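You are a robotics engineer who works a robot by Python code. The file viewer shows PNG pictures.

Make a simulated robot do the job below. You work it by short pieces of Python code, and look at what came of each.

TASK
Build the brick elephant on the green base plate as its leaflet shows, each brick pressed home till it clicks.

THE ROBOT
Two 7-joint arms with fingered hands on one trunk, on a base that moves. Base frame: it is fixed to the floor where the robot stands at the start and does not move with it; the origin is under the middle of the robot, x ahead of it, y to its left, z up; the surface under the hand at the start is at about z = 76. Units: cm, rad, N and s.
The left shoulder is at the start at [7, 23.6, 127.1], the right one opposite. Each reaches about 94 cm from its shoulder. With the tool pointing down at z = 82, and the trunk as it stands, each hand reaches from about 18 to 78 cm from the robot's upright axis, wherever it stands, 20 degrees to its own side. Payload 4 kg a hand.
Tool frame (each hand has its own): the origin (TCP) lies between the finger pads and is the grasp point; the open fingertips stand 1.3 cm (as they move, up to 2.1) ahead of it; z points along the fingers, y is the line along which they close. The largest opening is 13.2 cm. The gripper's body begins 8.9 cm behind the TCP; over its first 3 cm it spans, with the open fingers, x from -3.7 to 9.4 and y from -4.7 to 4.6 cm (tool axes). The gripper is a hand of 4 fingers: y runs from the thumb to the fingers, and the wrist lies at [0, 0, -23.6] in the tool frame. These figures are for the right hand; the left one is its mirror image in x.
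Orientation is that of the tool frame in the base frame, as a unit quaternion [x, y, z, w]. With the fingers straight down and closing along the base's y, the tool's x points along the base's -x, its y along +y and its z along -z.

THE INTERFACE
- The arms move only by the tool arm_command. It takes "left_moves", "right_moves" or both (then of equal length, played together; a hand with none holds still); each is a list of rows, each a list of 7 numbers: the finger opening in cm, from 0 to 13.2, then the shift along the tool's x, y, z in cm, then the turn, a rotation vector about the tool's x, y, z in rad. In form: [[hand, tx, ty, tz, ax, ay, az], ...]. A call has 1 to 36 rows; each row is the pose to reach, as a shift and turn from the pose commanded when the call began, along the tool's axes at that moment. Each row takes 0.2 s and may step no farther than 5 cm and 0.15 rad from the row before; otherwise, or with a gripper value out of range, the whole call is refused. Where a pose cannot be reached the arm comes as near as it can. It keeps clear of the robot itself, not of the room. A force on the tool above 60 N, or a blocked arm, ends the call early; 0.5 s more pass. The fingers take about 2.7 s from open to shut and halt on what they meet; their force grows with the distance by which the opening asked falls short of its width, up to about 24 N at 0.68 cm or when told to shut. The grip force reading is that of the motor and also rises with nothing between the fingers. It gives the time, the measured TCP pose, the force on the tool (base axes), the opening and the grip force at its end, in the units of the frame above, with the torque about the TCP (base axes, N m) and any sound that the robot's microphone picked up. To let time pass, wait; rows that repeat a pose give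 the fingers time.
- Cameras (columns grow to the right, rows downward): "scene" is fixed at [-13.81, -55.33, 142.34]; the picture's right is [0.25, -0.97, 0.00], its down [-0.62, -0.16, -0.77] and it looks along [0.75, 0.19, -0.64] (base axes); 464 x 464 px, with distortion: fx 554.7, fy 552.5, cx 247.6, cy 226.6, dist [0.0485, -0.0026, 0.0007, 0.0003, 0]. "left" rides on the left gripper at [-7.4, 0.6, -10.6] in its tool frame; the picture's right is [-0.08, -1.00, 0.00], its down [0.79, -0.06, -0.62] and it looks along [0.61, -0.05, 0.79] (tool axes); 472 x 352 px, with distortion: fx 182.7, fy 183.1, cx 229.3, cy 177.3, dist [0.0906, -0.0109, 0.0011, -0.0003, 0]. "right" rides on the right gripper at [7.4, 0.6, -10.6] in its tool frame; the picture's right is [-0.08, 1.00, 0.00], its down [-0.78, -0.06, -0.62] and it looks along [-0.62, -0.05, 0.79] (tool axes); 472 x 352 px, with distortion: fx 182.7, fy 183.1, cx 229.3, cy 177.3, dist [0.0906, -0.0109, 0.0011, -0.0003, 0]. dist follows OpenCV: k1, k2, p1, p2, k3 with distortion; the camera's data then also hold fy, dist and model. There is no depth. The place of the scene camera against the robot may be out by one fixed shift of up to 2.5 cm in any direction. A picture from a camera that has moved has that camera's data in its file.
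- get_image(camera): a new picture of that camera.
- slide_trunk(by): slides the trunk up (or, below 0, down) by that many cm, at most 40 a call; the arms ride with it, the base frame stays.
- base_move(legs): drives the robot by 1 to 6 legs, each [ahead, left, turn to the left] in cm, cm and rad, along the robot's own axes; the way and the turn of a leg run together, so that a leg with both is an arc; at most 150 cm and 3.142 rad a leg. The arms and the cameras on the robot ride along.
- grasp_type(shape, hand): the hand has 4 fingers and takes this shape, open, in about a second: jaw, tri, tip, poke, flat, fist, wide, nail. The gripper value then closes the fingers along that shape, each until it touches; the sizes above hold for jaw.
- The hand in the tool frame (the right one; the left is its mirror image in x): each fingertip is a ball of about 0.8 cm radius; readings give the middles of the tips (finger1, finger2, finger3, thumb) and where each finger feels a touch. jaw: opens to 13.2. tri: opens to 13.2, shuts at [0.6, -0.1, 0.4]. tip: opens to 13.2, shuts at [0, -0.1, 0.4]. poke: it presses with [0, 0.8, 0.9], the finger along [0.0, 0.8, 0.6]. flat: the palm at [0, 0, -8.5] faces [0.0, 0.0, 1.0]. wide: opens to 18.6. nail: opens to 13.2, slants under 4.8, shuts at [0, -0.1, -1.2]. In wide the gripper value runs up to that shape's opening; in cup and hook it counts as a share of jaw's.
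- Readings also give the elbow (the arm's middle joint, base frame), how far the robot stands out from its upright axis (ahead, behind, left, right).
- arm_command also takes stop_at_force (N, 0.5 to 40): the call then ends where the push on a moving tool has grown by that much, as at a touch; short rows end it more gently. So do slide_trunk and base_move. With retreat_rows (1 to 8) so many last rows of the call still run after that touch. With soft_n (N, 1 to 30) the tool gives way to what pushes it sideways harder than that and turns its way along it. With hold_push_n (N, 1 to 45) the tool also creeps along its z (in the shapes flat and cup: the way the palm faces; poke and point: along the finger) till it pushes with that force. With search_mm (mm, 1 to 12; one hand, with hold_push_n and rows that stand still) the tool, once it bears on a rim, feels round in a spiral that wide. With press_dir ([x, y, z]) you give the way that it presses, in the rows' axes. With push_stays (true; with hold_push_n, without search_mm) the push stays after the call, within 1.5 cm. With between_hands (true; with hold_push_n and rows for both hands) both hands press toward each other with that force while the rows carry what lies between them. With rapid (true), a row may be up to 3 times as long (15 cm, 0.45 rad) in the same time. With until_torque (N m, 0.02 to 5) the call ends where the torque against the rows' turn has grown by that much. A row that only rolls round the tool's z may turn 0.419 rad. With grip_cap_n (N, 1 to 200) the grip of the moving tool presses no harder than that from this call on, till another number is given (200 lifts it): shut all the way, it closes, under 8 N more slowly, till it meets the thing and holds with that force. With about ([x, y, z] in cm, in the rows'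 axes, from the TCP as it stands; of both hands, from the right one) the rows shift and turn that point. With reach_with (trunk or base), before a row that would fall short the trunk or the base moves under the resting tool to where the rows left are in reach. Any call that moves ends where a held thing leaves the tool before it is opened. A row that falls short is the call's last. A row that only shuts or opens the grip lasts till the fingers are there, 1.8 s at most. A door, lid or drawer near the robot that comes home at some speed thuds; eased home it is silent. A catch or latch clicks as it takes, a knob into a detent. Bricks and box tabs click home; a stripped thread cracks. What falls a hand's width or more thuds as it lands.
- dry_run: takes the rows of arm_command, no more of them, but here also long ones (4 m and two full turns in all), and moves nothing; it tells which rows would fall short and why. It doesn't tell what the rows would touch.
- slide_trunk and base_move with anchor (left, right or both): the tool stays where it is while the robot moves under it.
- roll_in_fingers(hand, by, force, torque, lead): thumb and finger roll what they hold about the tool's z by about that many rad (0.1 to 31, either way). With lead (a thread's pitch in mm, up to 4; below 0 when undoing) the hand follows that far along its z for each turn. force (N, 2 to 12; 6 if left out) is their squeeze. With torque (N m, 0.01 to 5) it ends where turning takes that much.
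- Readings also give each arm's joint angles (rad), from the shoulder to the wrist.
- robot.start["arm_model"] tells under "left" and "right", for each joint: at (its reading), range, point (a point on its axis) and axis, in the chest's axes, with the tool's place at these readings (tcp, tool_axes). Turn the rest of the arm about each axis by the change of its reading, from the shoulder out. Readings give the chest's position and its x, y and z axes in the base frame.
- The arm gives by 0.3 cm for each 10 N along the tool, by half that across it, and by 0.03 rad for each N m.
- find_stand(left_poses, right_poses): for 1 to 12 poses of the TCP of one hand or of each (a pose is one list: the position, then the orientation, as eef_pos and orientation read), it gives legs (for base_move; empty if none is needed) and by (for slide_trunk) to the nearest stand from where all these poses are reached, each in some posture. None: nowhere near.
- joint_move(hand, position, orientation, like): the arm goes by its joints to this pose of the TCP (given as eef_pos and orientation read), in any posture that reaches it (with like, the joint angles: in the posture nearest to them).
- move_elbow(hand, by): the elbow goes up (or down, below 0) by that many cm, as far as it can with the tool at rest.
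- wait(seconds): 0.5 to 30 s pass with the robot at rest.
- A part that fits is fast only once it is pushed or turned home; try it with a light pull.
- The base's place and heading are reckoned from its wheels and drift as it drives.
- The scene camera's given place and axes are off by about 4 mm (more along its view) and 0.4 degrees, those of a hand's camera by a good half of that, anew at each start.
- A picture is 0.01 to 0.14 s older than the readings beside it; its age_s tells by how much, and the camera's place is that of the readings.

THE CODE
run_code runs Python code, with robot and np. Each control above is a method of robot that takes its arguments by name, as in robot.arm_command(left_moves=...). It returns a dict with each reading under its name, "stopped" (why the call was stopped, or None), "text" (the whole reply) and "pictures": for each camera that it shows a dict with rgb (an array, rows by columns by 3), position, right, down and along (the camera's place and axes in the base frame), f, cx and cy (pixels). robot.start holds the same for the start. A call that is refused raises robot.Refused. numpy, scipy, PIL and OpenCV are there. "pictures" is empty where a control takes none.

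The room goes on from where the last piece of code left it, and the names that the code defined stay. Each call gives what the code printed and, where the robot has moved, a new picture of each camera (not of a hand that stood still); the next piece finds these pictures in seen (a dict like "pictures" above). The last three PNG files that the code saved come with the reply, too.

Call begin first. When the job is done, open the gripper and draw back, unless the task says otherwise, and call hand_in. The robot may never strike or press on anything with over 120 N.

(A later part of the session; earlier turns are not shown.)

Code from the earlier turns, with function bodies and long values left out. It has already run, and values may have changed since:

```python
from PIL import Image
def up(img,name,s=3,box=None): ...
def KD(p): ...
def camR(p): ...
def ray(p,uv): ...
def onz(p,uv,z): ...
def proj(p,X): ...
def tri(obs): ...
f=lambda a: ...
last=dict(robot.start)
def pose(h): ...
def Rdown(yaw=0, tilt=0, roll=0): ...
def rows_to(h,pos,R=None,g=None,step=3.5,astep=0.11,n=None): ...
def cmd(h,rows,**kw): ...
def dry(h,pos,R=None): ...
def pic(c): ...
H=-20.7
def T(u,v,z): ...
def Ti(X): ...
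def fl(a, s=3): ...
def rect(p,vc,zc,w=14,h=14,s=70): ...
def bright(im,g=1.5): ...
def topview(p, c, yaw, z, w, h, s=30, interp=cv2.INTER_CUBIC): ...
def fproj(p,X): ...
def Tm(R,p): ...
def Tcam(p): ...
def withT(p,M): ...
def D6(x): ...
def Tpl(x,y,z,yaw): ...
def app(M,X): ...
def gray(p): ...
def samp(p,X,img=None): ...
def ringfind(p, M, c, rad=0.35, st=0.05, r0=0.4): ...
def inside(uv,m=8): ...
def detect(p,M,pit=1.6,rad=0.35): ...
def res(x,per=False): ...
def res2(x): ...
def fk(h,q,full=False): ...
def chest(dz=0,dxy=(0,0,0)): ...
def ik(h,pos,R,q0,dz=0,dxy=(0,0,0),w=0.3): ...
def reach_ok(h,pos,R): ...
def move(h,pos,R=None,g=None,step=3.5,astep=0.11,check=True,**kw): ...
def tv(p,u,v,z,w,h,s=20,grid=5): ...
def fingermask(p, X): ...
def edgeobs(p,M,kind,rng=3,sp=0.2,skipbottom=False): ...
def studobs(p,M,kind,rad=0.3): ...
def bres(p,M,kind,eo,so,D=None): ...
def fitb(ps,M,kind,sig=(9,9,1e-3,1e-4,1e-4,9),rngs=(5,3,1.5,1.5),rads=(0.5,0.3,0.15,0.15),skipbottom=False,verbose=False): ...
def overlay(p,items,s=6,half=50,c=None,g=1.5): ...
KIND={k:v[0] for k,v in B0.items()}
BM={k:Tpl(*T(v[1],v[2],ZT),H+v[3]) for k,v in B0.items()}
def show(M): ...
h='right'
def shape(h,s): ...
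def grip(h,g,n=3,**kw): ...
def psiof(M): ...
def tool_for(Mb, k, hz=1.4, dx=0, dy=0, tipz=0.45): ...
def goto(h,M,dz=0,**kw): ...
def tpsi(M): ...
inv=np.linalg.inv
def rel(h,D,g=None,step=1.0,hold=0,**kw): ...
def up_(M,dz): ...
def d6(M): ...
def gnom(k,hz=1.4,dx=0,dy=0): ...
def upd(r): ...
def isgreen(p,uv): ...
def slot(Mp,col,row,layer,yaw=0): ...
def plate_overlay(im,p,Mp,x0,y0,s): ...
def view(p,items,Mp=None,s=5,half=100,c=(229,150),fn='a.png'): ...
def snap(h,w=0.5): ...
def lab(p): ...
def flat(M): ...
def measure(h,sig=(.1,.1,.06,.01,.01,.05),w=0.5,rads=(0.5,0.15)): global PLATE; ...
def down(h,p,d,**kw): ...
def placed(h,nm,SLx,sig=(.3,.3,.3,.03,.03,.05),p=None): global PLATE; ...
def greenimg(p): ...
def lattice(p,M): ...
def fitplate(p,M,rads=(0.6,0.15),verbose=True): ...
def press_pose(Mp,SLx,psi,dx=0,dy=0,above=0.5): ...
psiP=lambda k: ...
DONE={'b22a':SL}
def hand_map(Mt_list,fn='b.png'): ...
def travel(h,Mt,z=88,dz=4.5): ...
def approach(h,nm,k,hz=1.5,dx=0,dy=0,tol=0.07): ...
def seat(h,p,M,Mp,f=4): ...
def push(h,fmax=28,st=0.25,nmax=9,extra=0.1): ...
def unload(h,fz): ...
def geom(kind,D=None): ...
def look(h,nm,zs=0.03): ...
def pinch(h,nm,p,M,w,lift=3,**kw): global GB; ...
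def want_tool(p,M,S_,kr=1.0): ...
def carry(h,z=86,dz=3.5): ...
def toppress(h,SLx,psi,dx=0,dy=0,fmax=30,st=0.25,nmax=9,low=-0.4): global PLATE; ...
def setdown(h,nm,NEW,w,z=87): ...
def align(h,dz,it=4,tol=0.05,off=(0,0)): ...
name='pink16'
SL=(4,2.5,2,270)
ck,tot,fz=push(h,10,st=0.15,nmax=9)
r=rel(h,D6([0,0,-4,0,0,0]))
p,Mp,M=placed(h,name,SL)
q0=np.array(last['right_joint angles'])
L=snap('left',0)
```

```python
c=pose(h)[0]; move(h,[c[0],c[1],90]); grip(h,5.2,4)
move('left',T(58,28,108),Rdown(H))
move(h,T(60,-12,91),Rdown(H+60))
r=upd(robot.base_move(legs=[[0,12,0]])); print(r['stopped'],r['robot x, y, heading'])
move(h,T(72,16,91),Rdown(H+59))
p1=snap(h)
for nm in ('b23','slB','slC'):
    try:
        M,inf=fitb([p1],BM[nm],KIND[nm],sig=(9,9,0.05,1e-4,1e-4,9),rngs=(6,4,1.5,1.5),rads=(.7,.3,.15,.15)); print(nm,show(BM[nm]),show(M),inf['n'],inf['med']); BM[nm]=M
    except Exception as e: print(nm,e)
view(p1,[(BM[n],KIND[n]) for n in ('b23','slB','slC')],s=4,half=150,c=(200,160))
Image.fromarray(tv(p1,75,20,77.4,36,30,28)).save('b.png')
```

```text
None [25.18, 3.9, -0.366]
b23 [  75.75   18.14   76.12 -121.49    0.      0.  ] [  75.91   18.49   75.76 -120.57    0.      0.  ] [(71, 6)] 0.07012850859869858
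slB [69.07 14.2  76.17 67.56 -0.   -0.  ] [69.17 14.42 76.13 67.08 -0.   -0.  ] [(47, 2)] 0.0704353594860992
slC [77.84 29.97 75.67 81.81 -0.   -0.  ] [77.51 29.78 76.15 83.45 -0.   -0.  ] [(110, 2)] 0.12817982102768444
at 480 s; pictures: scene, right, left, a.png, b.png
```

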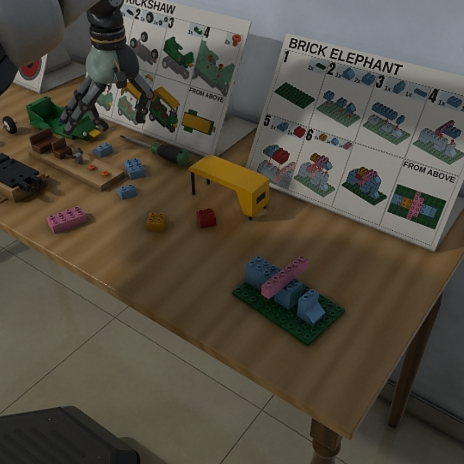

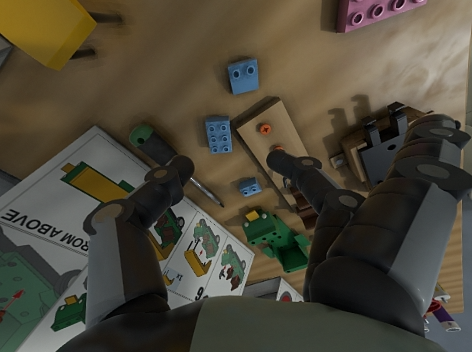

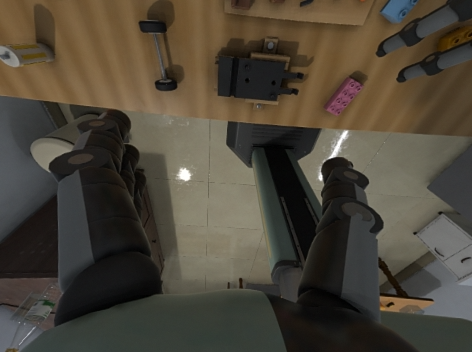

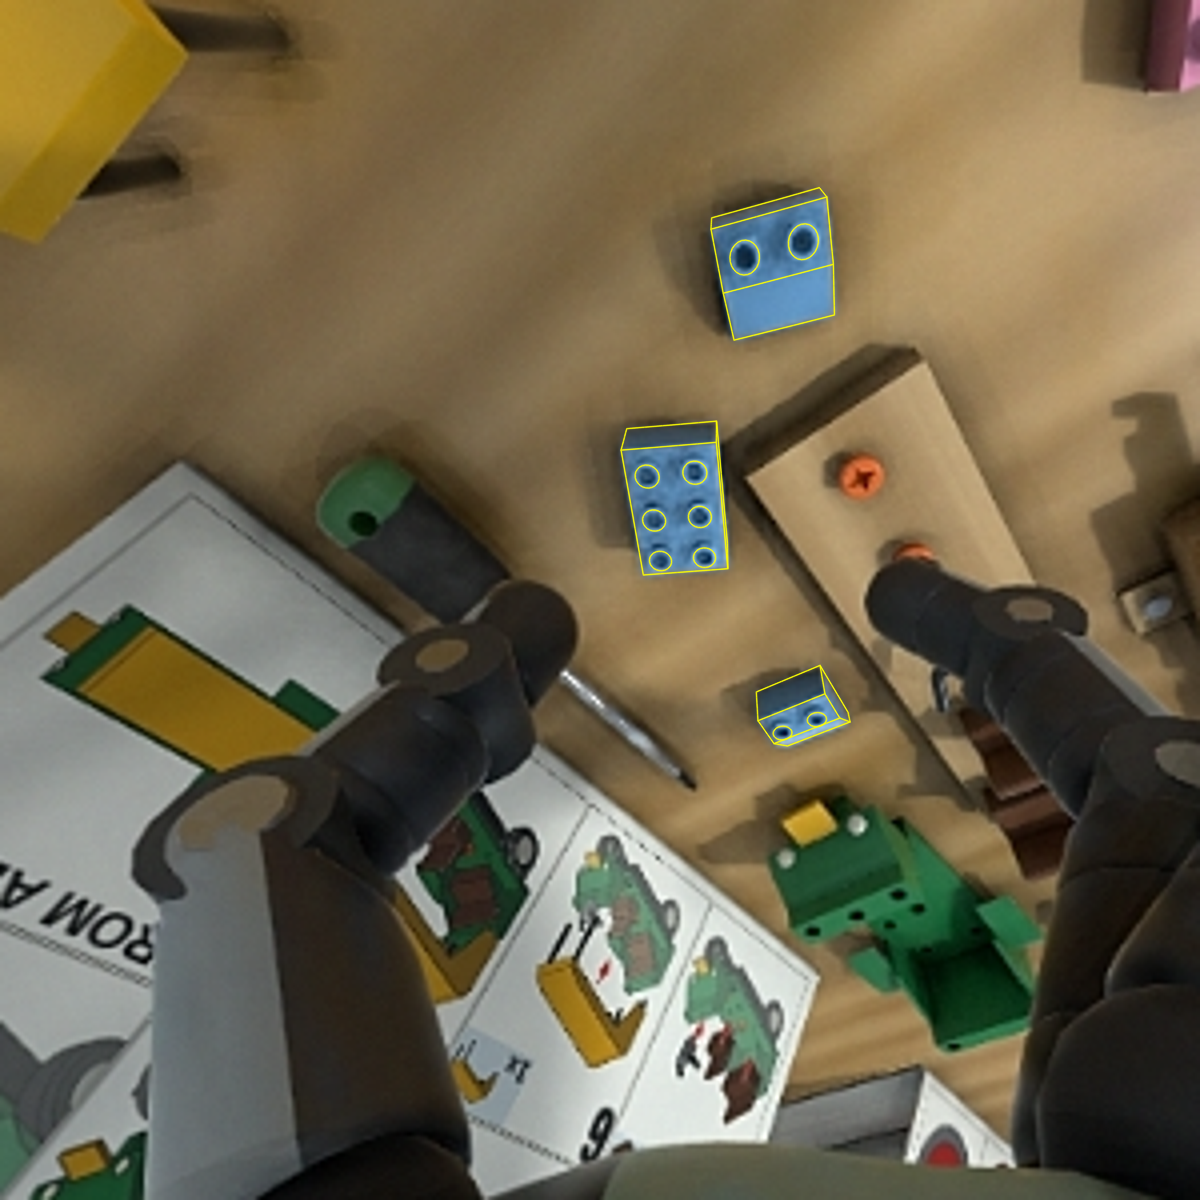

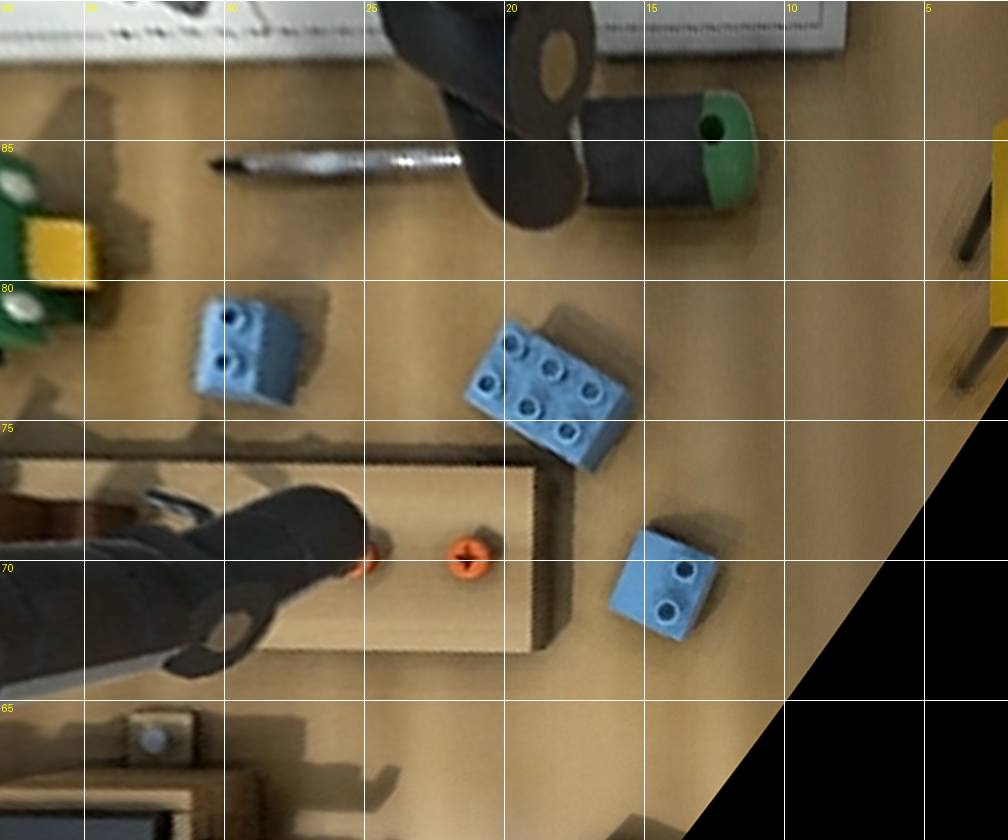

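```python
print(last['right_joint angles'])
def tpsi(M): return (np.degrees(np.arctan2(M[1,0],M[0,0]))-180-H+105)%360-105
name='slB';k=0
Mt=tool_for(BM[name],k,1.3,dx=-0.2); print(tpsi(Mt))
hand_map([(Mt,5.2)])
move(h,T(69,14,90),Rdown(H+150))
travel(h,Mt,z=88)
print(last['right_joint angles'])
p,M=approach(h,name,k,hz=1.3,dx=-0.2)
view(p,[(M,KIND[name])],s=6,half=80,c=(230,150))
```

```text
[1.772, 0.042, -1.953, 1.562, -1.196, 0.197, 0.487]
247.076715554999
[1.855, -0.093, -2.367, 1.662, -0.73, 0.211, -2.58]
slB [69.25 14.46 75.89 67.21 -0.   -0.  ] [(72, 2)] 0.07
slB [69.26 14.35 75.89 67.27 -0.   -0.  ] [(68, 2)] 0.12
  err [ 0.04  0.08 -0.02 -0.1  -0.09  0.16] [-0.22, -0.13, 0.14]
at 491 s; pictures: scene, right, b.png, a.png
```

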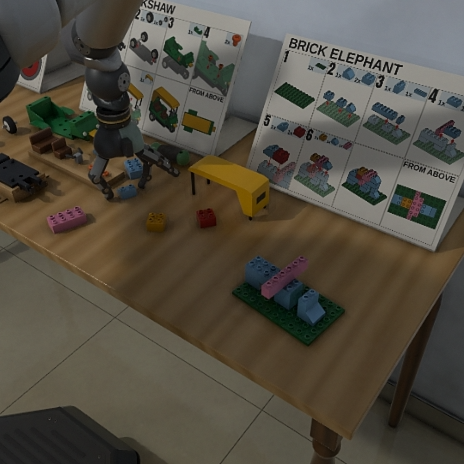

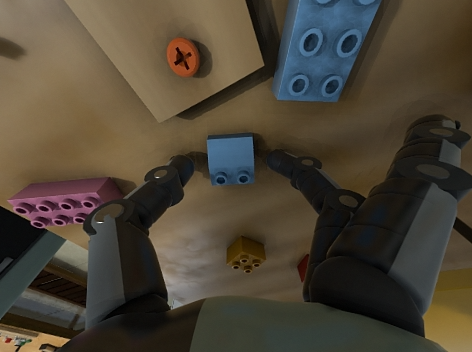

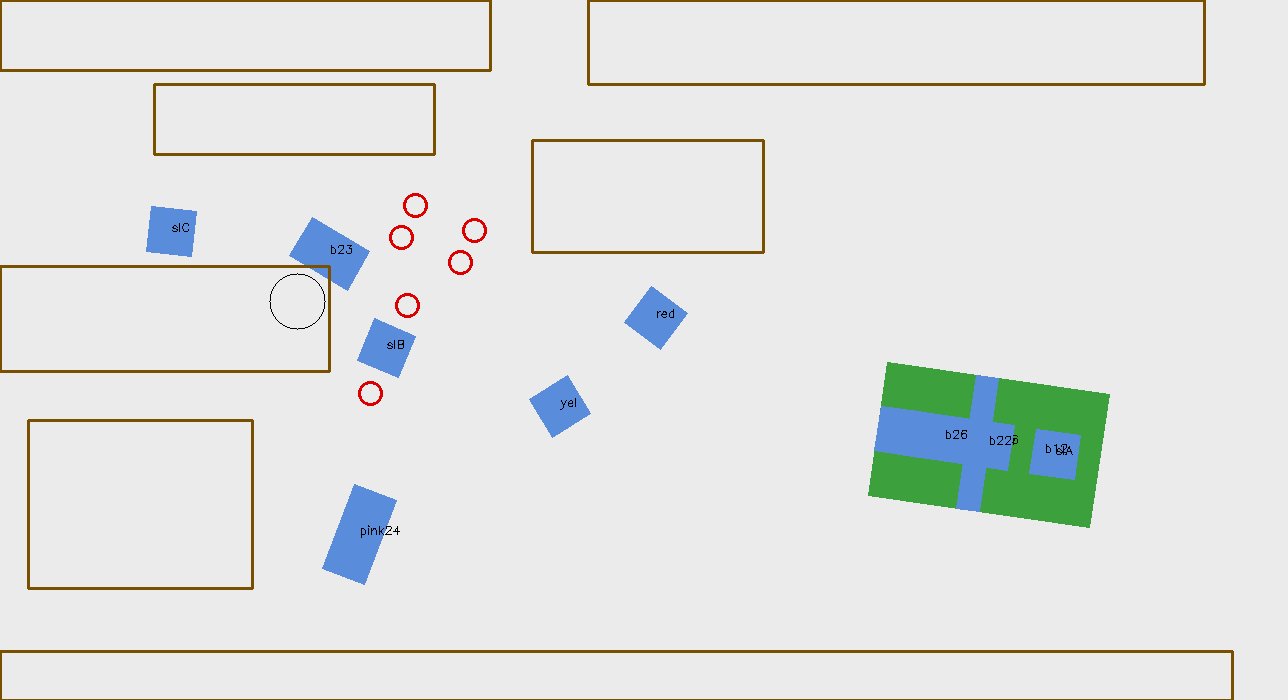

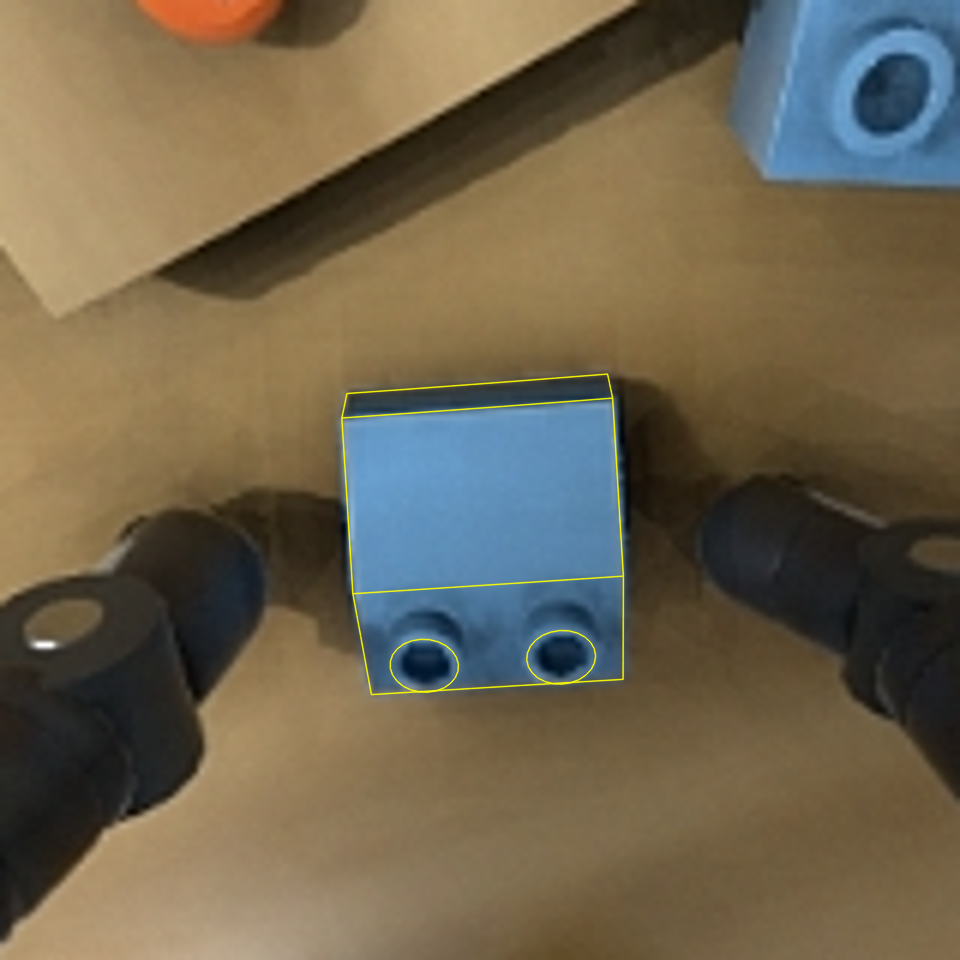

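```python
p,M=pinch(h,name,p,M,3.2)
p,M=setdown(h,name,Tpl(*T(53.5,-11,75.9),H-90),3.2)
name='b23';k=1
grip(h,6.4,3)
Mt=tool_for(BM[name],k,1.4); print(tpsi(Mt)); hand_map([(Mt,6.4)])
travel(h,Mt,z=88,dz=5)
p,M=look(h,name)
view(p,[(M,KIND[name])],s=4,half=150,c=(230,150))
```

```text
grip 2.69 23.8 [None, [-0.05, 1.59, 0.54], None, [0.0, -1.55, 0.33]] [[2.22, 8.16, 0.21], [0.0, 2.17, 0.49], [-2.26, 8.04, 0.38], [-0.01, -2.05, 0.33]] [0.11, 0.07, 0.02]
[(63, 2)] 0.1
in hand vs before [-0.08  0.05  0.07  1.6   0.23 -0.11]
tips in brick frame [[2.13, -7.89, 1.63], [-0.15, -2.11, 1.23], [-2.46, -7.75, 1.55], [-0.18, 2.12, 1.28]]
   >> stopped in row 13 (right hand): the force on the tool changed by as much as was asked; the commanded pose now lies on the row's line, as far along as the tool got
STOPPED: stopped in row 13 (right hand): the force on the tool changed by as much as was asked; the commanded pose now lies on the row's line, as far along as the tool got
[0.8, 0.3, 0.0] [46.24, -28.85, 77.55] [ 46.29 -29.07  77.56]
slB [ 53.54 -10.86  75.9  -89.89   0.     0.  ] [(74, 2)] 0.06
149.42575599458922
b23 [  75.87   18.5    75.83 -120.71    0.      0.  ] [(108, 6)] 0.06
at 520 s; pictures: scene, right, b.png, a.png
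```

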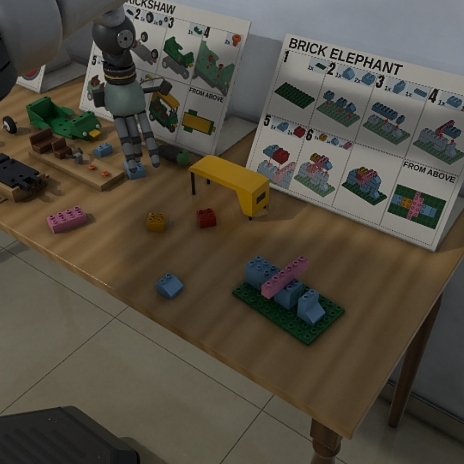

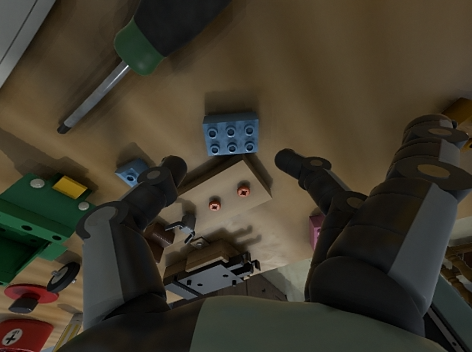

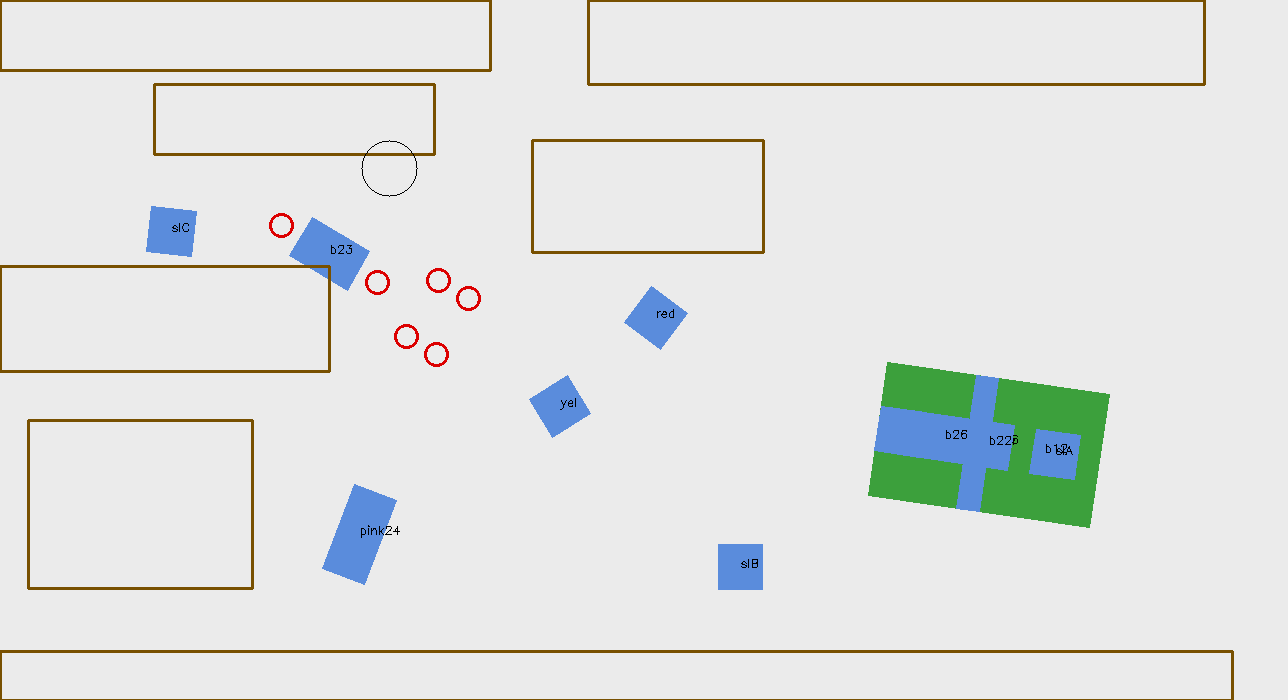

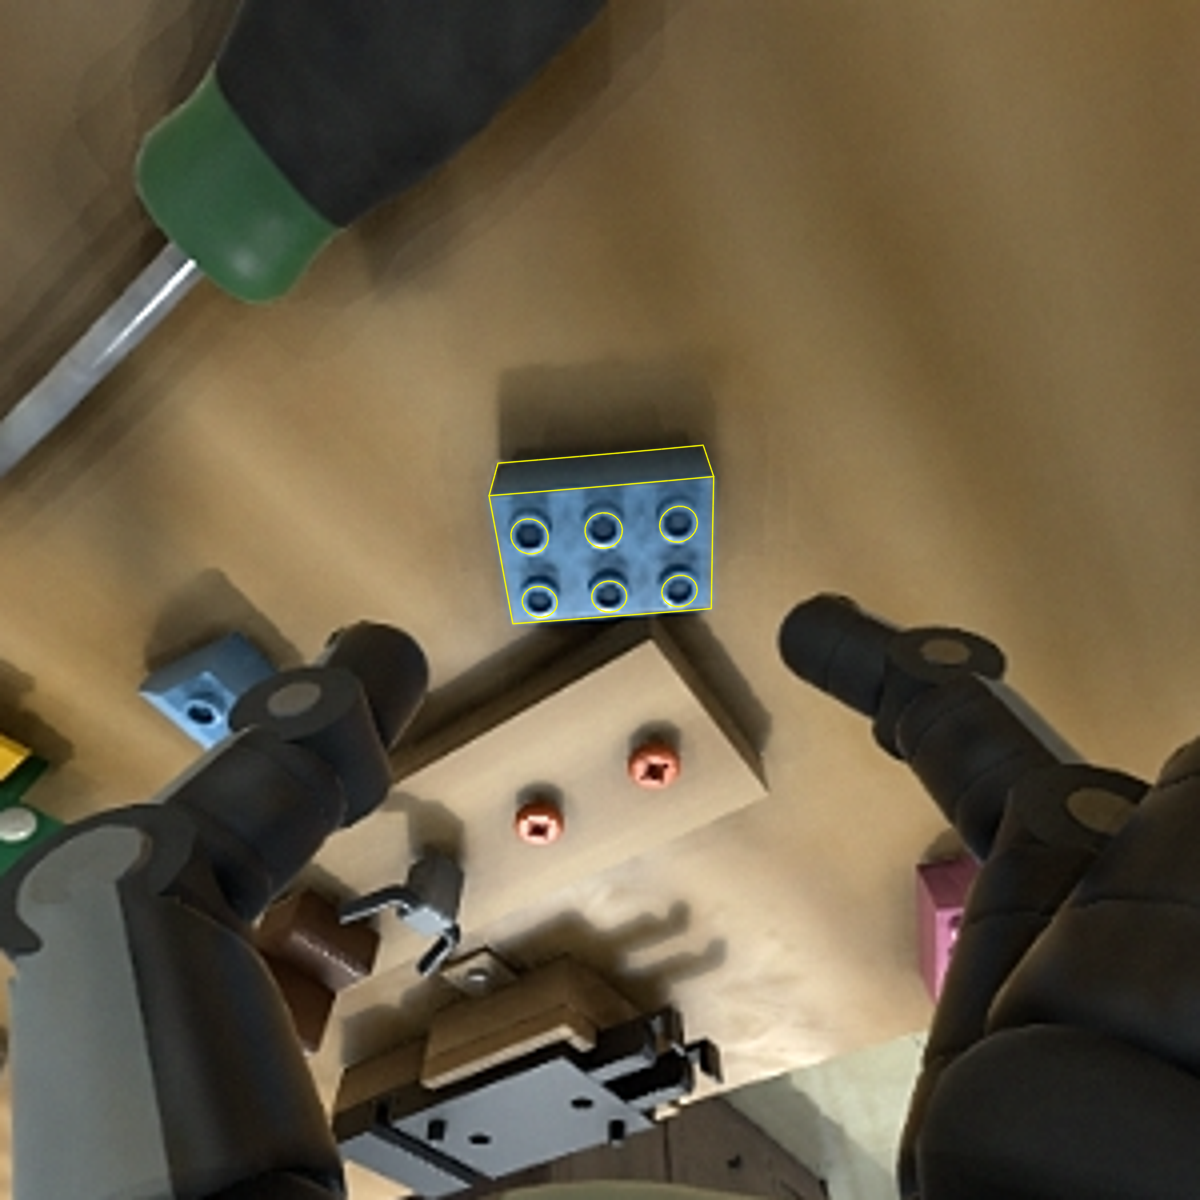

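```python
p,M=approach(h,name,k,hz=1.4,tol=0.09)
p,M=pinch(h,name,p,M,4.8,lift=4)
p,M=setdown(h,name,Tpl(*T(55.5,4.5,75.9),H-90),4.8)
k=0; grip(h,5.2,3)
travel(h,tool_for(BM[name],k,1.5),z=83)
p,M=approach(h,name,k,hz=1.5,tol=0.05)
view(p,[(M,KIND[name])],s=6,half=80,c=(230,150))
```

```text
b23 [  75.87   18.5    75.82 -120.77    0.      0.  ] [(108, 6)] 0.07
b23 [  75.88   18.41   75.83 -120.48   -0.      0.  ] [(103, 6)] 0.07
  err [ 0.04 -0.07  0.01  0.21 -0.21 -0.21] [-0.08, 0.25, -0.07] 
grip 4.26 24.2 [None, [-0.01, 2.47, 0.51], None, [-0.03, -2.43, 0.28]] [[2.25, 8.22, 0.19], [-0.02, 2.78, 0.5], [-2.28, 8.08, 0.25], [-0.06, -3.03, 0.27]] [-0.07, 0.01, 0.17]
[(89, 6)] 0.1
in hand vs before [ 0.07 -0.02  0.11 -0.52 -0.42  0.02]
tips in brick frame [[7.75, 2.25, 1.34], [2.8, -0.07, 1.24], [7.74, -2.33, 1.38], [-3.01, -0.09, 1.49]]
   >> stopped in row 13 (right hand): the force on the tool changed by as much as was asked; the commanded pose now lies on the row's line, as far along as the tool got
STOPPED: stopped in row 13 (right hand): the force on the tool changed by as much as was asked; the commanded pose now lies on the row's line, as far along as the tool got
[-0.4, -0.3, -0.1] [53.77, -15.21, 77.61] [ 53.46 -15.41  77.65]
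b23 [ 55.84   4.79  75.83 -90.11  -0.    -0.  ] [(108, 6)] 0.09
b23 [ 55.75   4.85  75.91 -90.19   0.    -0.  ] [(71, 6)] 0.11
b23 [ 55.76   4.8   75.89 -90.05   0.    -0.  ] [(67, 6)] 0.1
  err [-0.06  0.01  0.01 -0.01 -0.04  0.17] [-0.11, -0.32, -0.25] 
b23 [ 55.76   4.8   75.89 -90.07   0.    -0.  ] [(67, 6)] 0.12
  err [-0.06  0.02  0.01 -0.02 -0.03  0.18] [-0.25, -0.01, -0.02] 
b23 [ 55.71   4.88  75.89 -90.21   0.    -0.  ] [(67, 6)] 0.12
  err [ 0.07 -0.01 -0.01 -0.4   0.02 -0.28] [0.17, -0.31, 0.06] 
b23 [ 55.82   4.67  75.89 -90.25   0.    -0.  ] [(67, 6)] 0.13
  err [ 0.01 -0.03  0.04  0.13  0.13  0.34] [-0.44, 0.3, -0.18]
at 552 s; pictures: scene, right, a.png
```

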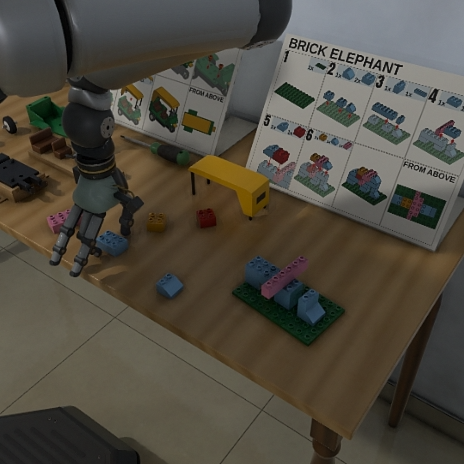

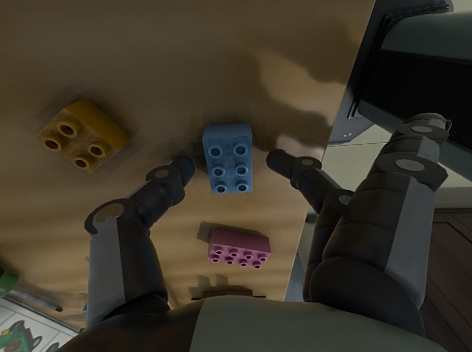

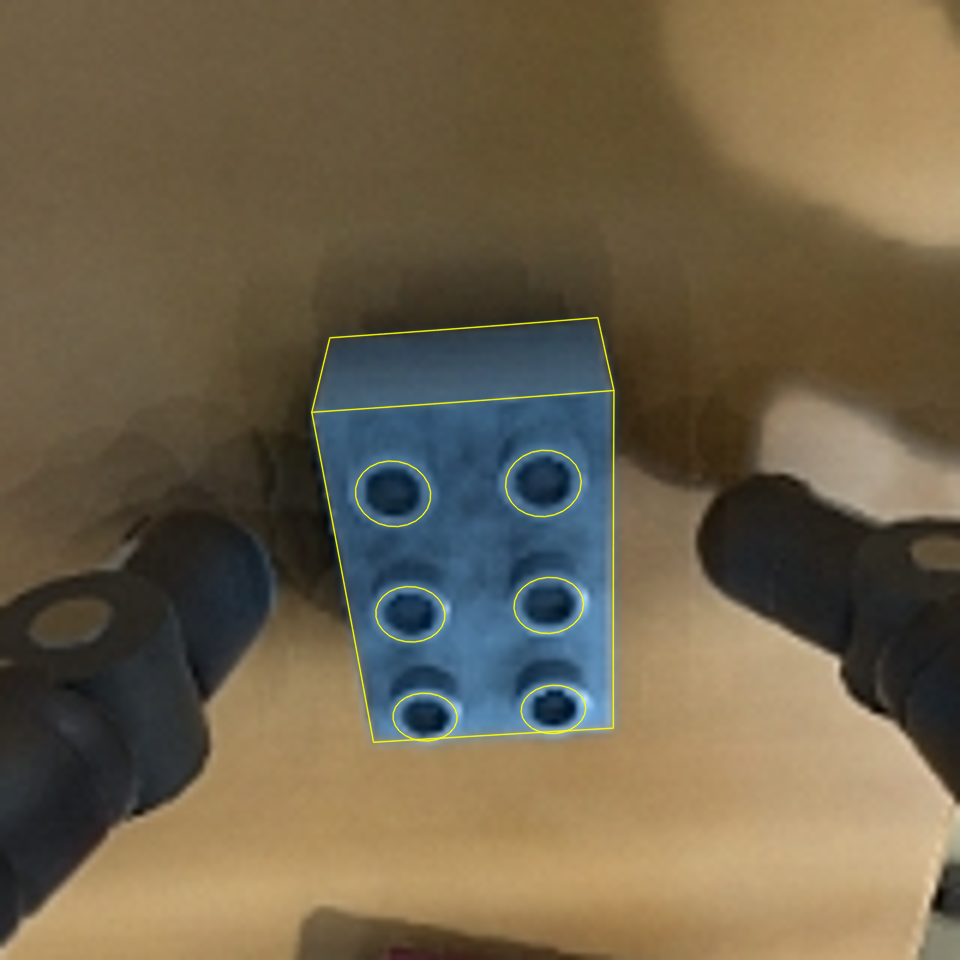

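```python
p,M=pinch(h,name,p,M,3.2)
SL=(6,2.5,2,0)
carry(h,z=89,dz=3.6)
p,Mp,M=align(h,2.9,off=(0.3,0),tol=0.1,it=2)
p,Mp,M=align(h,0.8,off=(0.3,0),tol=0.12,it=1)
p,Mp,M=align(h,0.7,off=(0.0,0),tol=0.045,it=5)
view(p,[(slot(Mp,*DONE[n]),KIND[n],(255,0,0)) for n in ('b12','pink16')]+[(M,KIND[name])],None,s=5,half=105,c=(230,145))
```

```text
grip 2.79 24.0 [None, [0.0, 1.51, 0.45], None, [-0.09, -1.54, 0.29]] [[2.26, 8.54, 0.12], [0.0, 1.98, 0.46], [-2.3, 8.1, 0.31], [0.0, -2.23, 0.28]] [-0.08, -0.03, 0.18]
[(61, 6)] 0.07
in hand vs before [-0.03  0.03  0.07  1.25  0.05  0.04]
tips in brick frame [[2.32, -7.82, 1.73], [0.07, -2.07, 1.6], [-2.18, -7.78, 1.73], [0.05, 2.25, 1.66]]
psi 81.95235630457017
plate moved [-0.28 -0.11 -0.08  0.03 -0.05  0.06]
 in hand [-0.    0.02  0.01 -0.04  0.39 -0.02] [(67, 6)] 0.12
 off slot [0.15 0.21 3.56 1.09 0.51 0.29] F [0.06, -0.18, -0.19]
plate moved [-0.08  0.    0.05 -0.   -0.05  0.06]
 in hand [-0.01  0.02  0.   -0.    0.56 -0.11] [(66, 6)] 0.12
 off slot [ 0.26 -0.    2.97  0.16  0.46 -0.38] F [0.15, 0.27, 0.21]
plate moved [ 0.01  0.01  0.    0.04 -0.07 -0.07]
 in hand [-0.    0.02  0.01 -0.04  0.16 -0.12] [(66, 6)] 0.12
 off slot [ 0.27 -0.    2.96  0.08  0.09 -0.31] F [0.0, -0.05, -0.05]
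plate moved [ 0.14  0.07  0.09  0.18 -0.08 -0.14]
 in hand [-0.    0.02  0.01 -0.    0.45 -0.11] [(56, 6)] 0.11
 off slot [ 0.32 -0.02  0.74 -0.27  0.35  0.22] F [0.27, 0.39, 0.03]
plate moved [-0.   -0.   -0.    0.13 -0.04  0.04]
 in hand [ 0.    0.02  0.01  0.08  0.42 -0.12] [(56, 6)] 0.13
 off slot [ 0.33 -0.02  0.76 -0.12  0.27  0.16] F [0.22, 0.15, -0.06]
plate moved [-0.06 -0.08  0.03  0.08 -0.18  0.22]
 in hand [-0.01  0.02  0.    0.04  0.62 -0.12] [(69, 6)] 0.1
 off slot [-0.03  0.02  0.76 -0.16  0.57  0.19] F [0.11, 0.23, -0.19]
at 567 s; pictures: scene, right, a.png
```

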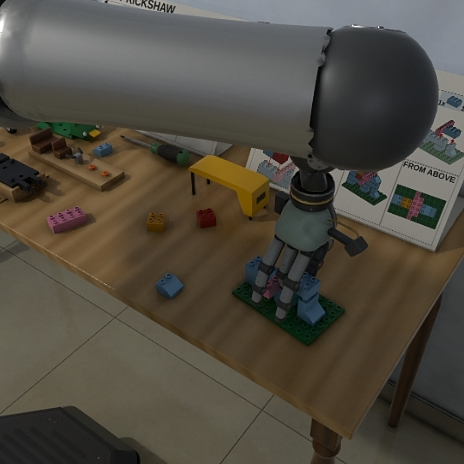

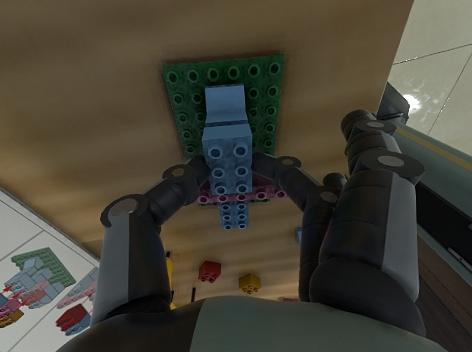

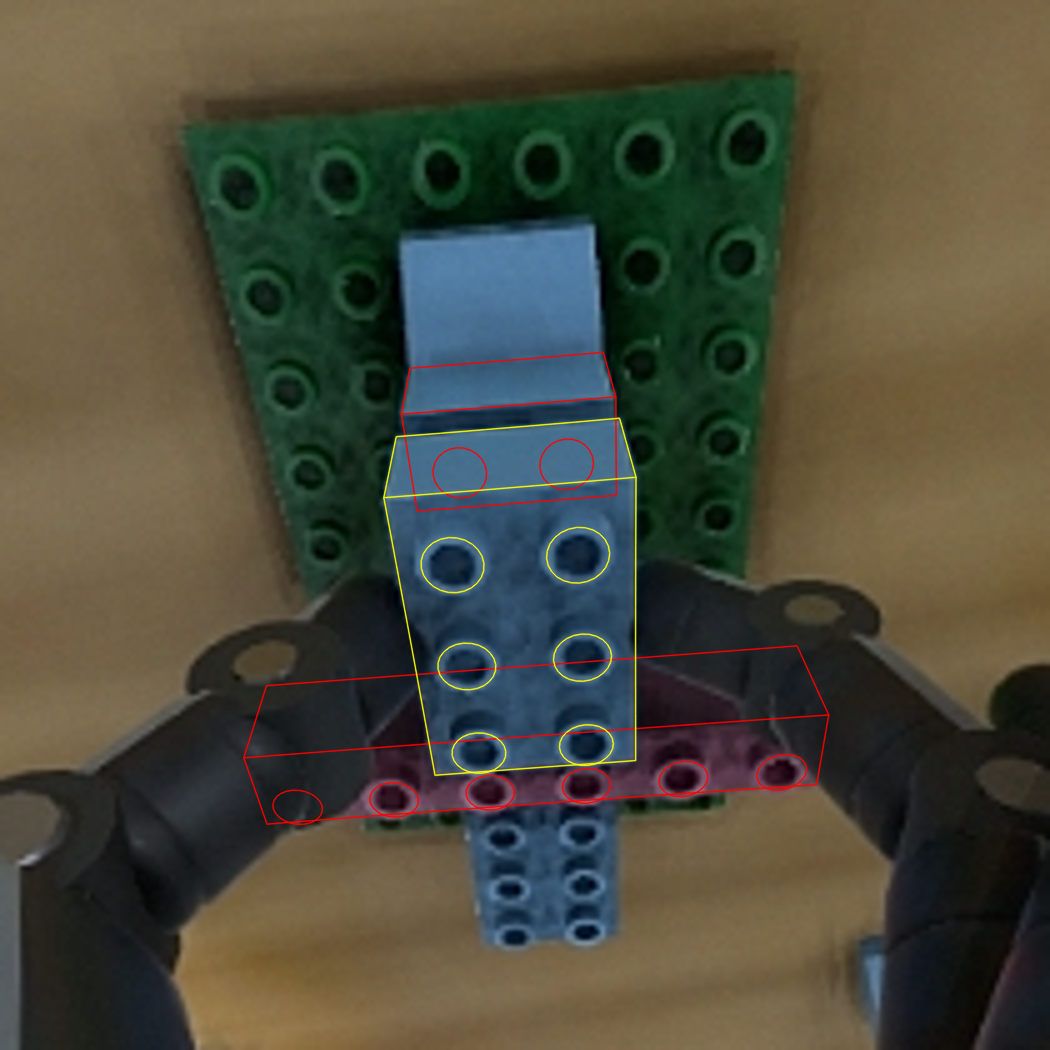

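```python
p,Mp,M=seat(h,p,M,Mp,f=4)
e=d6(inv(slot(Mp,*SL))@M)
if e[2]<0.33:
    ck,tot,fz=push(h,17,st=0.15,nmax=10); print(ck)
    p,Mp,M=measure(h,sig=(.2,.2,.2,.05,.05,.05))
```

```text
>> stopped in row 7 (right hand): the force on the tool changed by as much as was asked; the commanded pose now lies on the row's line, as far along as the tool got
STOPPED: stopped in row 7 (right hand): the force on the tool changed by as much as was asked; the commanded pose now lies on the row's line, as far along as the tool got
[0.4, 0.6, -0.7] [None, [0.01, 1.58, 0.35], None, [-0.06, -1.61, 0.27]]
plate moved [ 0.07 -0.05 -0.18  0.12 -0.03  0.22]
 in hand [-0.03  0.02  0.01  0.06  1.09 -0.2 ] [(69, 6)] 0.12
 off slot [-0.06  0.04  0.26 -0.17  1.   -0.17] F [0.38, 0.19, 0.8]
   [-1.33, 0.81, 4.95] [47.05, -50.55, 82.51] [0.06, 0.04, -0.01] [[0.04, 2.04, 0.37], [-0.02, -2.16, 0.29]] 2.79
   [-0.75, -0.64, 6.61] [47.01, -50.43, 82.43] [-0.02, 0.01, -0.01] [[0.04, 2.04, 0.37], [-0.02, -2.16, 0.29]] 2.79
   [-1.22, -1.03, 8.73] [47.01, -50.42, 82.39] [-0.03, 0.01, -0.04] [[0.04, 2.04, 0.37], [-0.02, -2.16, 0.29]] 2.81
   [-1.5, -0.7, 10.66] [46.98, -50.52, 82.49] [0.01, 0.02, -0.03] [[0.04, 2.04, 0.37], [-0.02, -2.16, 0.29]] 2.82
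   [-1.66, -1.28, 11.17] [46.86, -50.48, 82.27] [0.0, 0.03, -0.01] [[0.04, 2.04, 0.37], [-0.02, -2.16, 0.29]] 2.82
   >> heard: click
   [-2.1, -0.2, 11.48] [46.85, -50.5, 82.23] [-0.02, 0.02, -0.03] [[0.04, 2.04, 0.37], [-0.02, -2.16, 0.29]] 2.82
True
plate moved [-0.08  0.07  0.06  0.1  -0.17 -0.07]
 in hand [ 0.01  0.    0.12 -0.47  0.54 -0.18] [(73, 6)] 0.11
 off slot [-0.05  0.03 -0.05 -0.57  0.42 -0.11] F [-1.62, -0.13, 11.61]
at 576 s; pictures: scene, right
```

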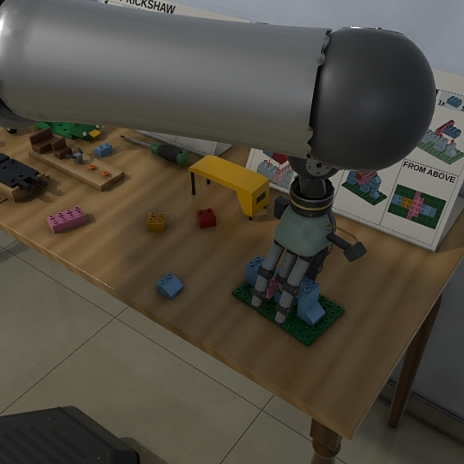

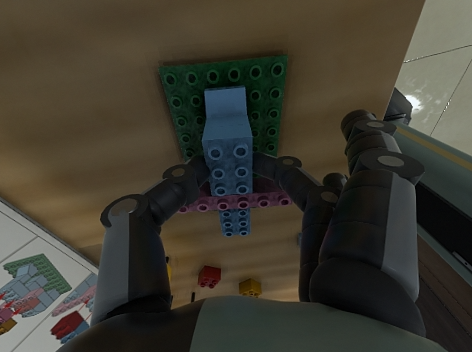

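```python
r=rel(h,D6([0,0,0.15,0,0,0]),hold=2); print(r['right_mean force'])
unload(h,r['right_mean force'][2])
r=grip(h,4.6,4)
r=rel(h,D6([0,0,-4,0,0,0]))
p,Mp,M=placed(h,name,SL); DONE[name]=SL
grip(h,5.0,2)
c=pose(h)[0]; move(h,[c[0],c[1],90])
move(h,T(68,-4,90),Rdown(H+10)); pa=snap(h)
move(h,T(74,-3,92),Rdown(H+143)); pb_=snap(h)
name='red'; M0=BM[name].copy(); M0[:3,3]+=T(0.1,0.3,0); M0[2,3]=75.9
BM[name],inf=fitb([pa],M0,KIND[name],sig=(9,9,0.05,1e-4,1e-4,9),verbose=True); print(show(BM[name]))
up(bright(pa['rgb']),'a.png',3); up(bright(pb_['rgb']),'b.png',3)
```

```text
[-2.12, -1.5, 14.55]
unloaded [0.46, 0.75, -0.51]
plate moved [ 0.03 -0.05  0.05  0.06 -0.04  0.19]
b23 off slot [ 0.03  0.01 -0.   -0.46 -0.55 -0.3 ] [(57, 6)] 0.16
[(92, 4)] 0.06
[71.26 -4.57 75.86 52.87 -0.   -0.  ]
at 594 s; pictures: scene, right, a.png, b.png
```

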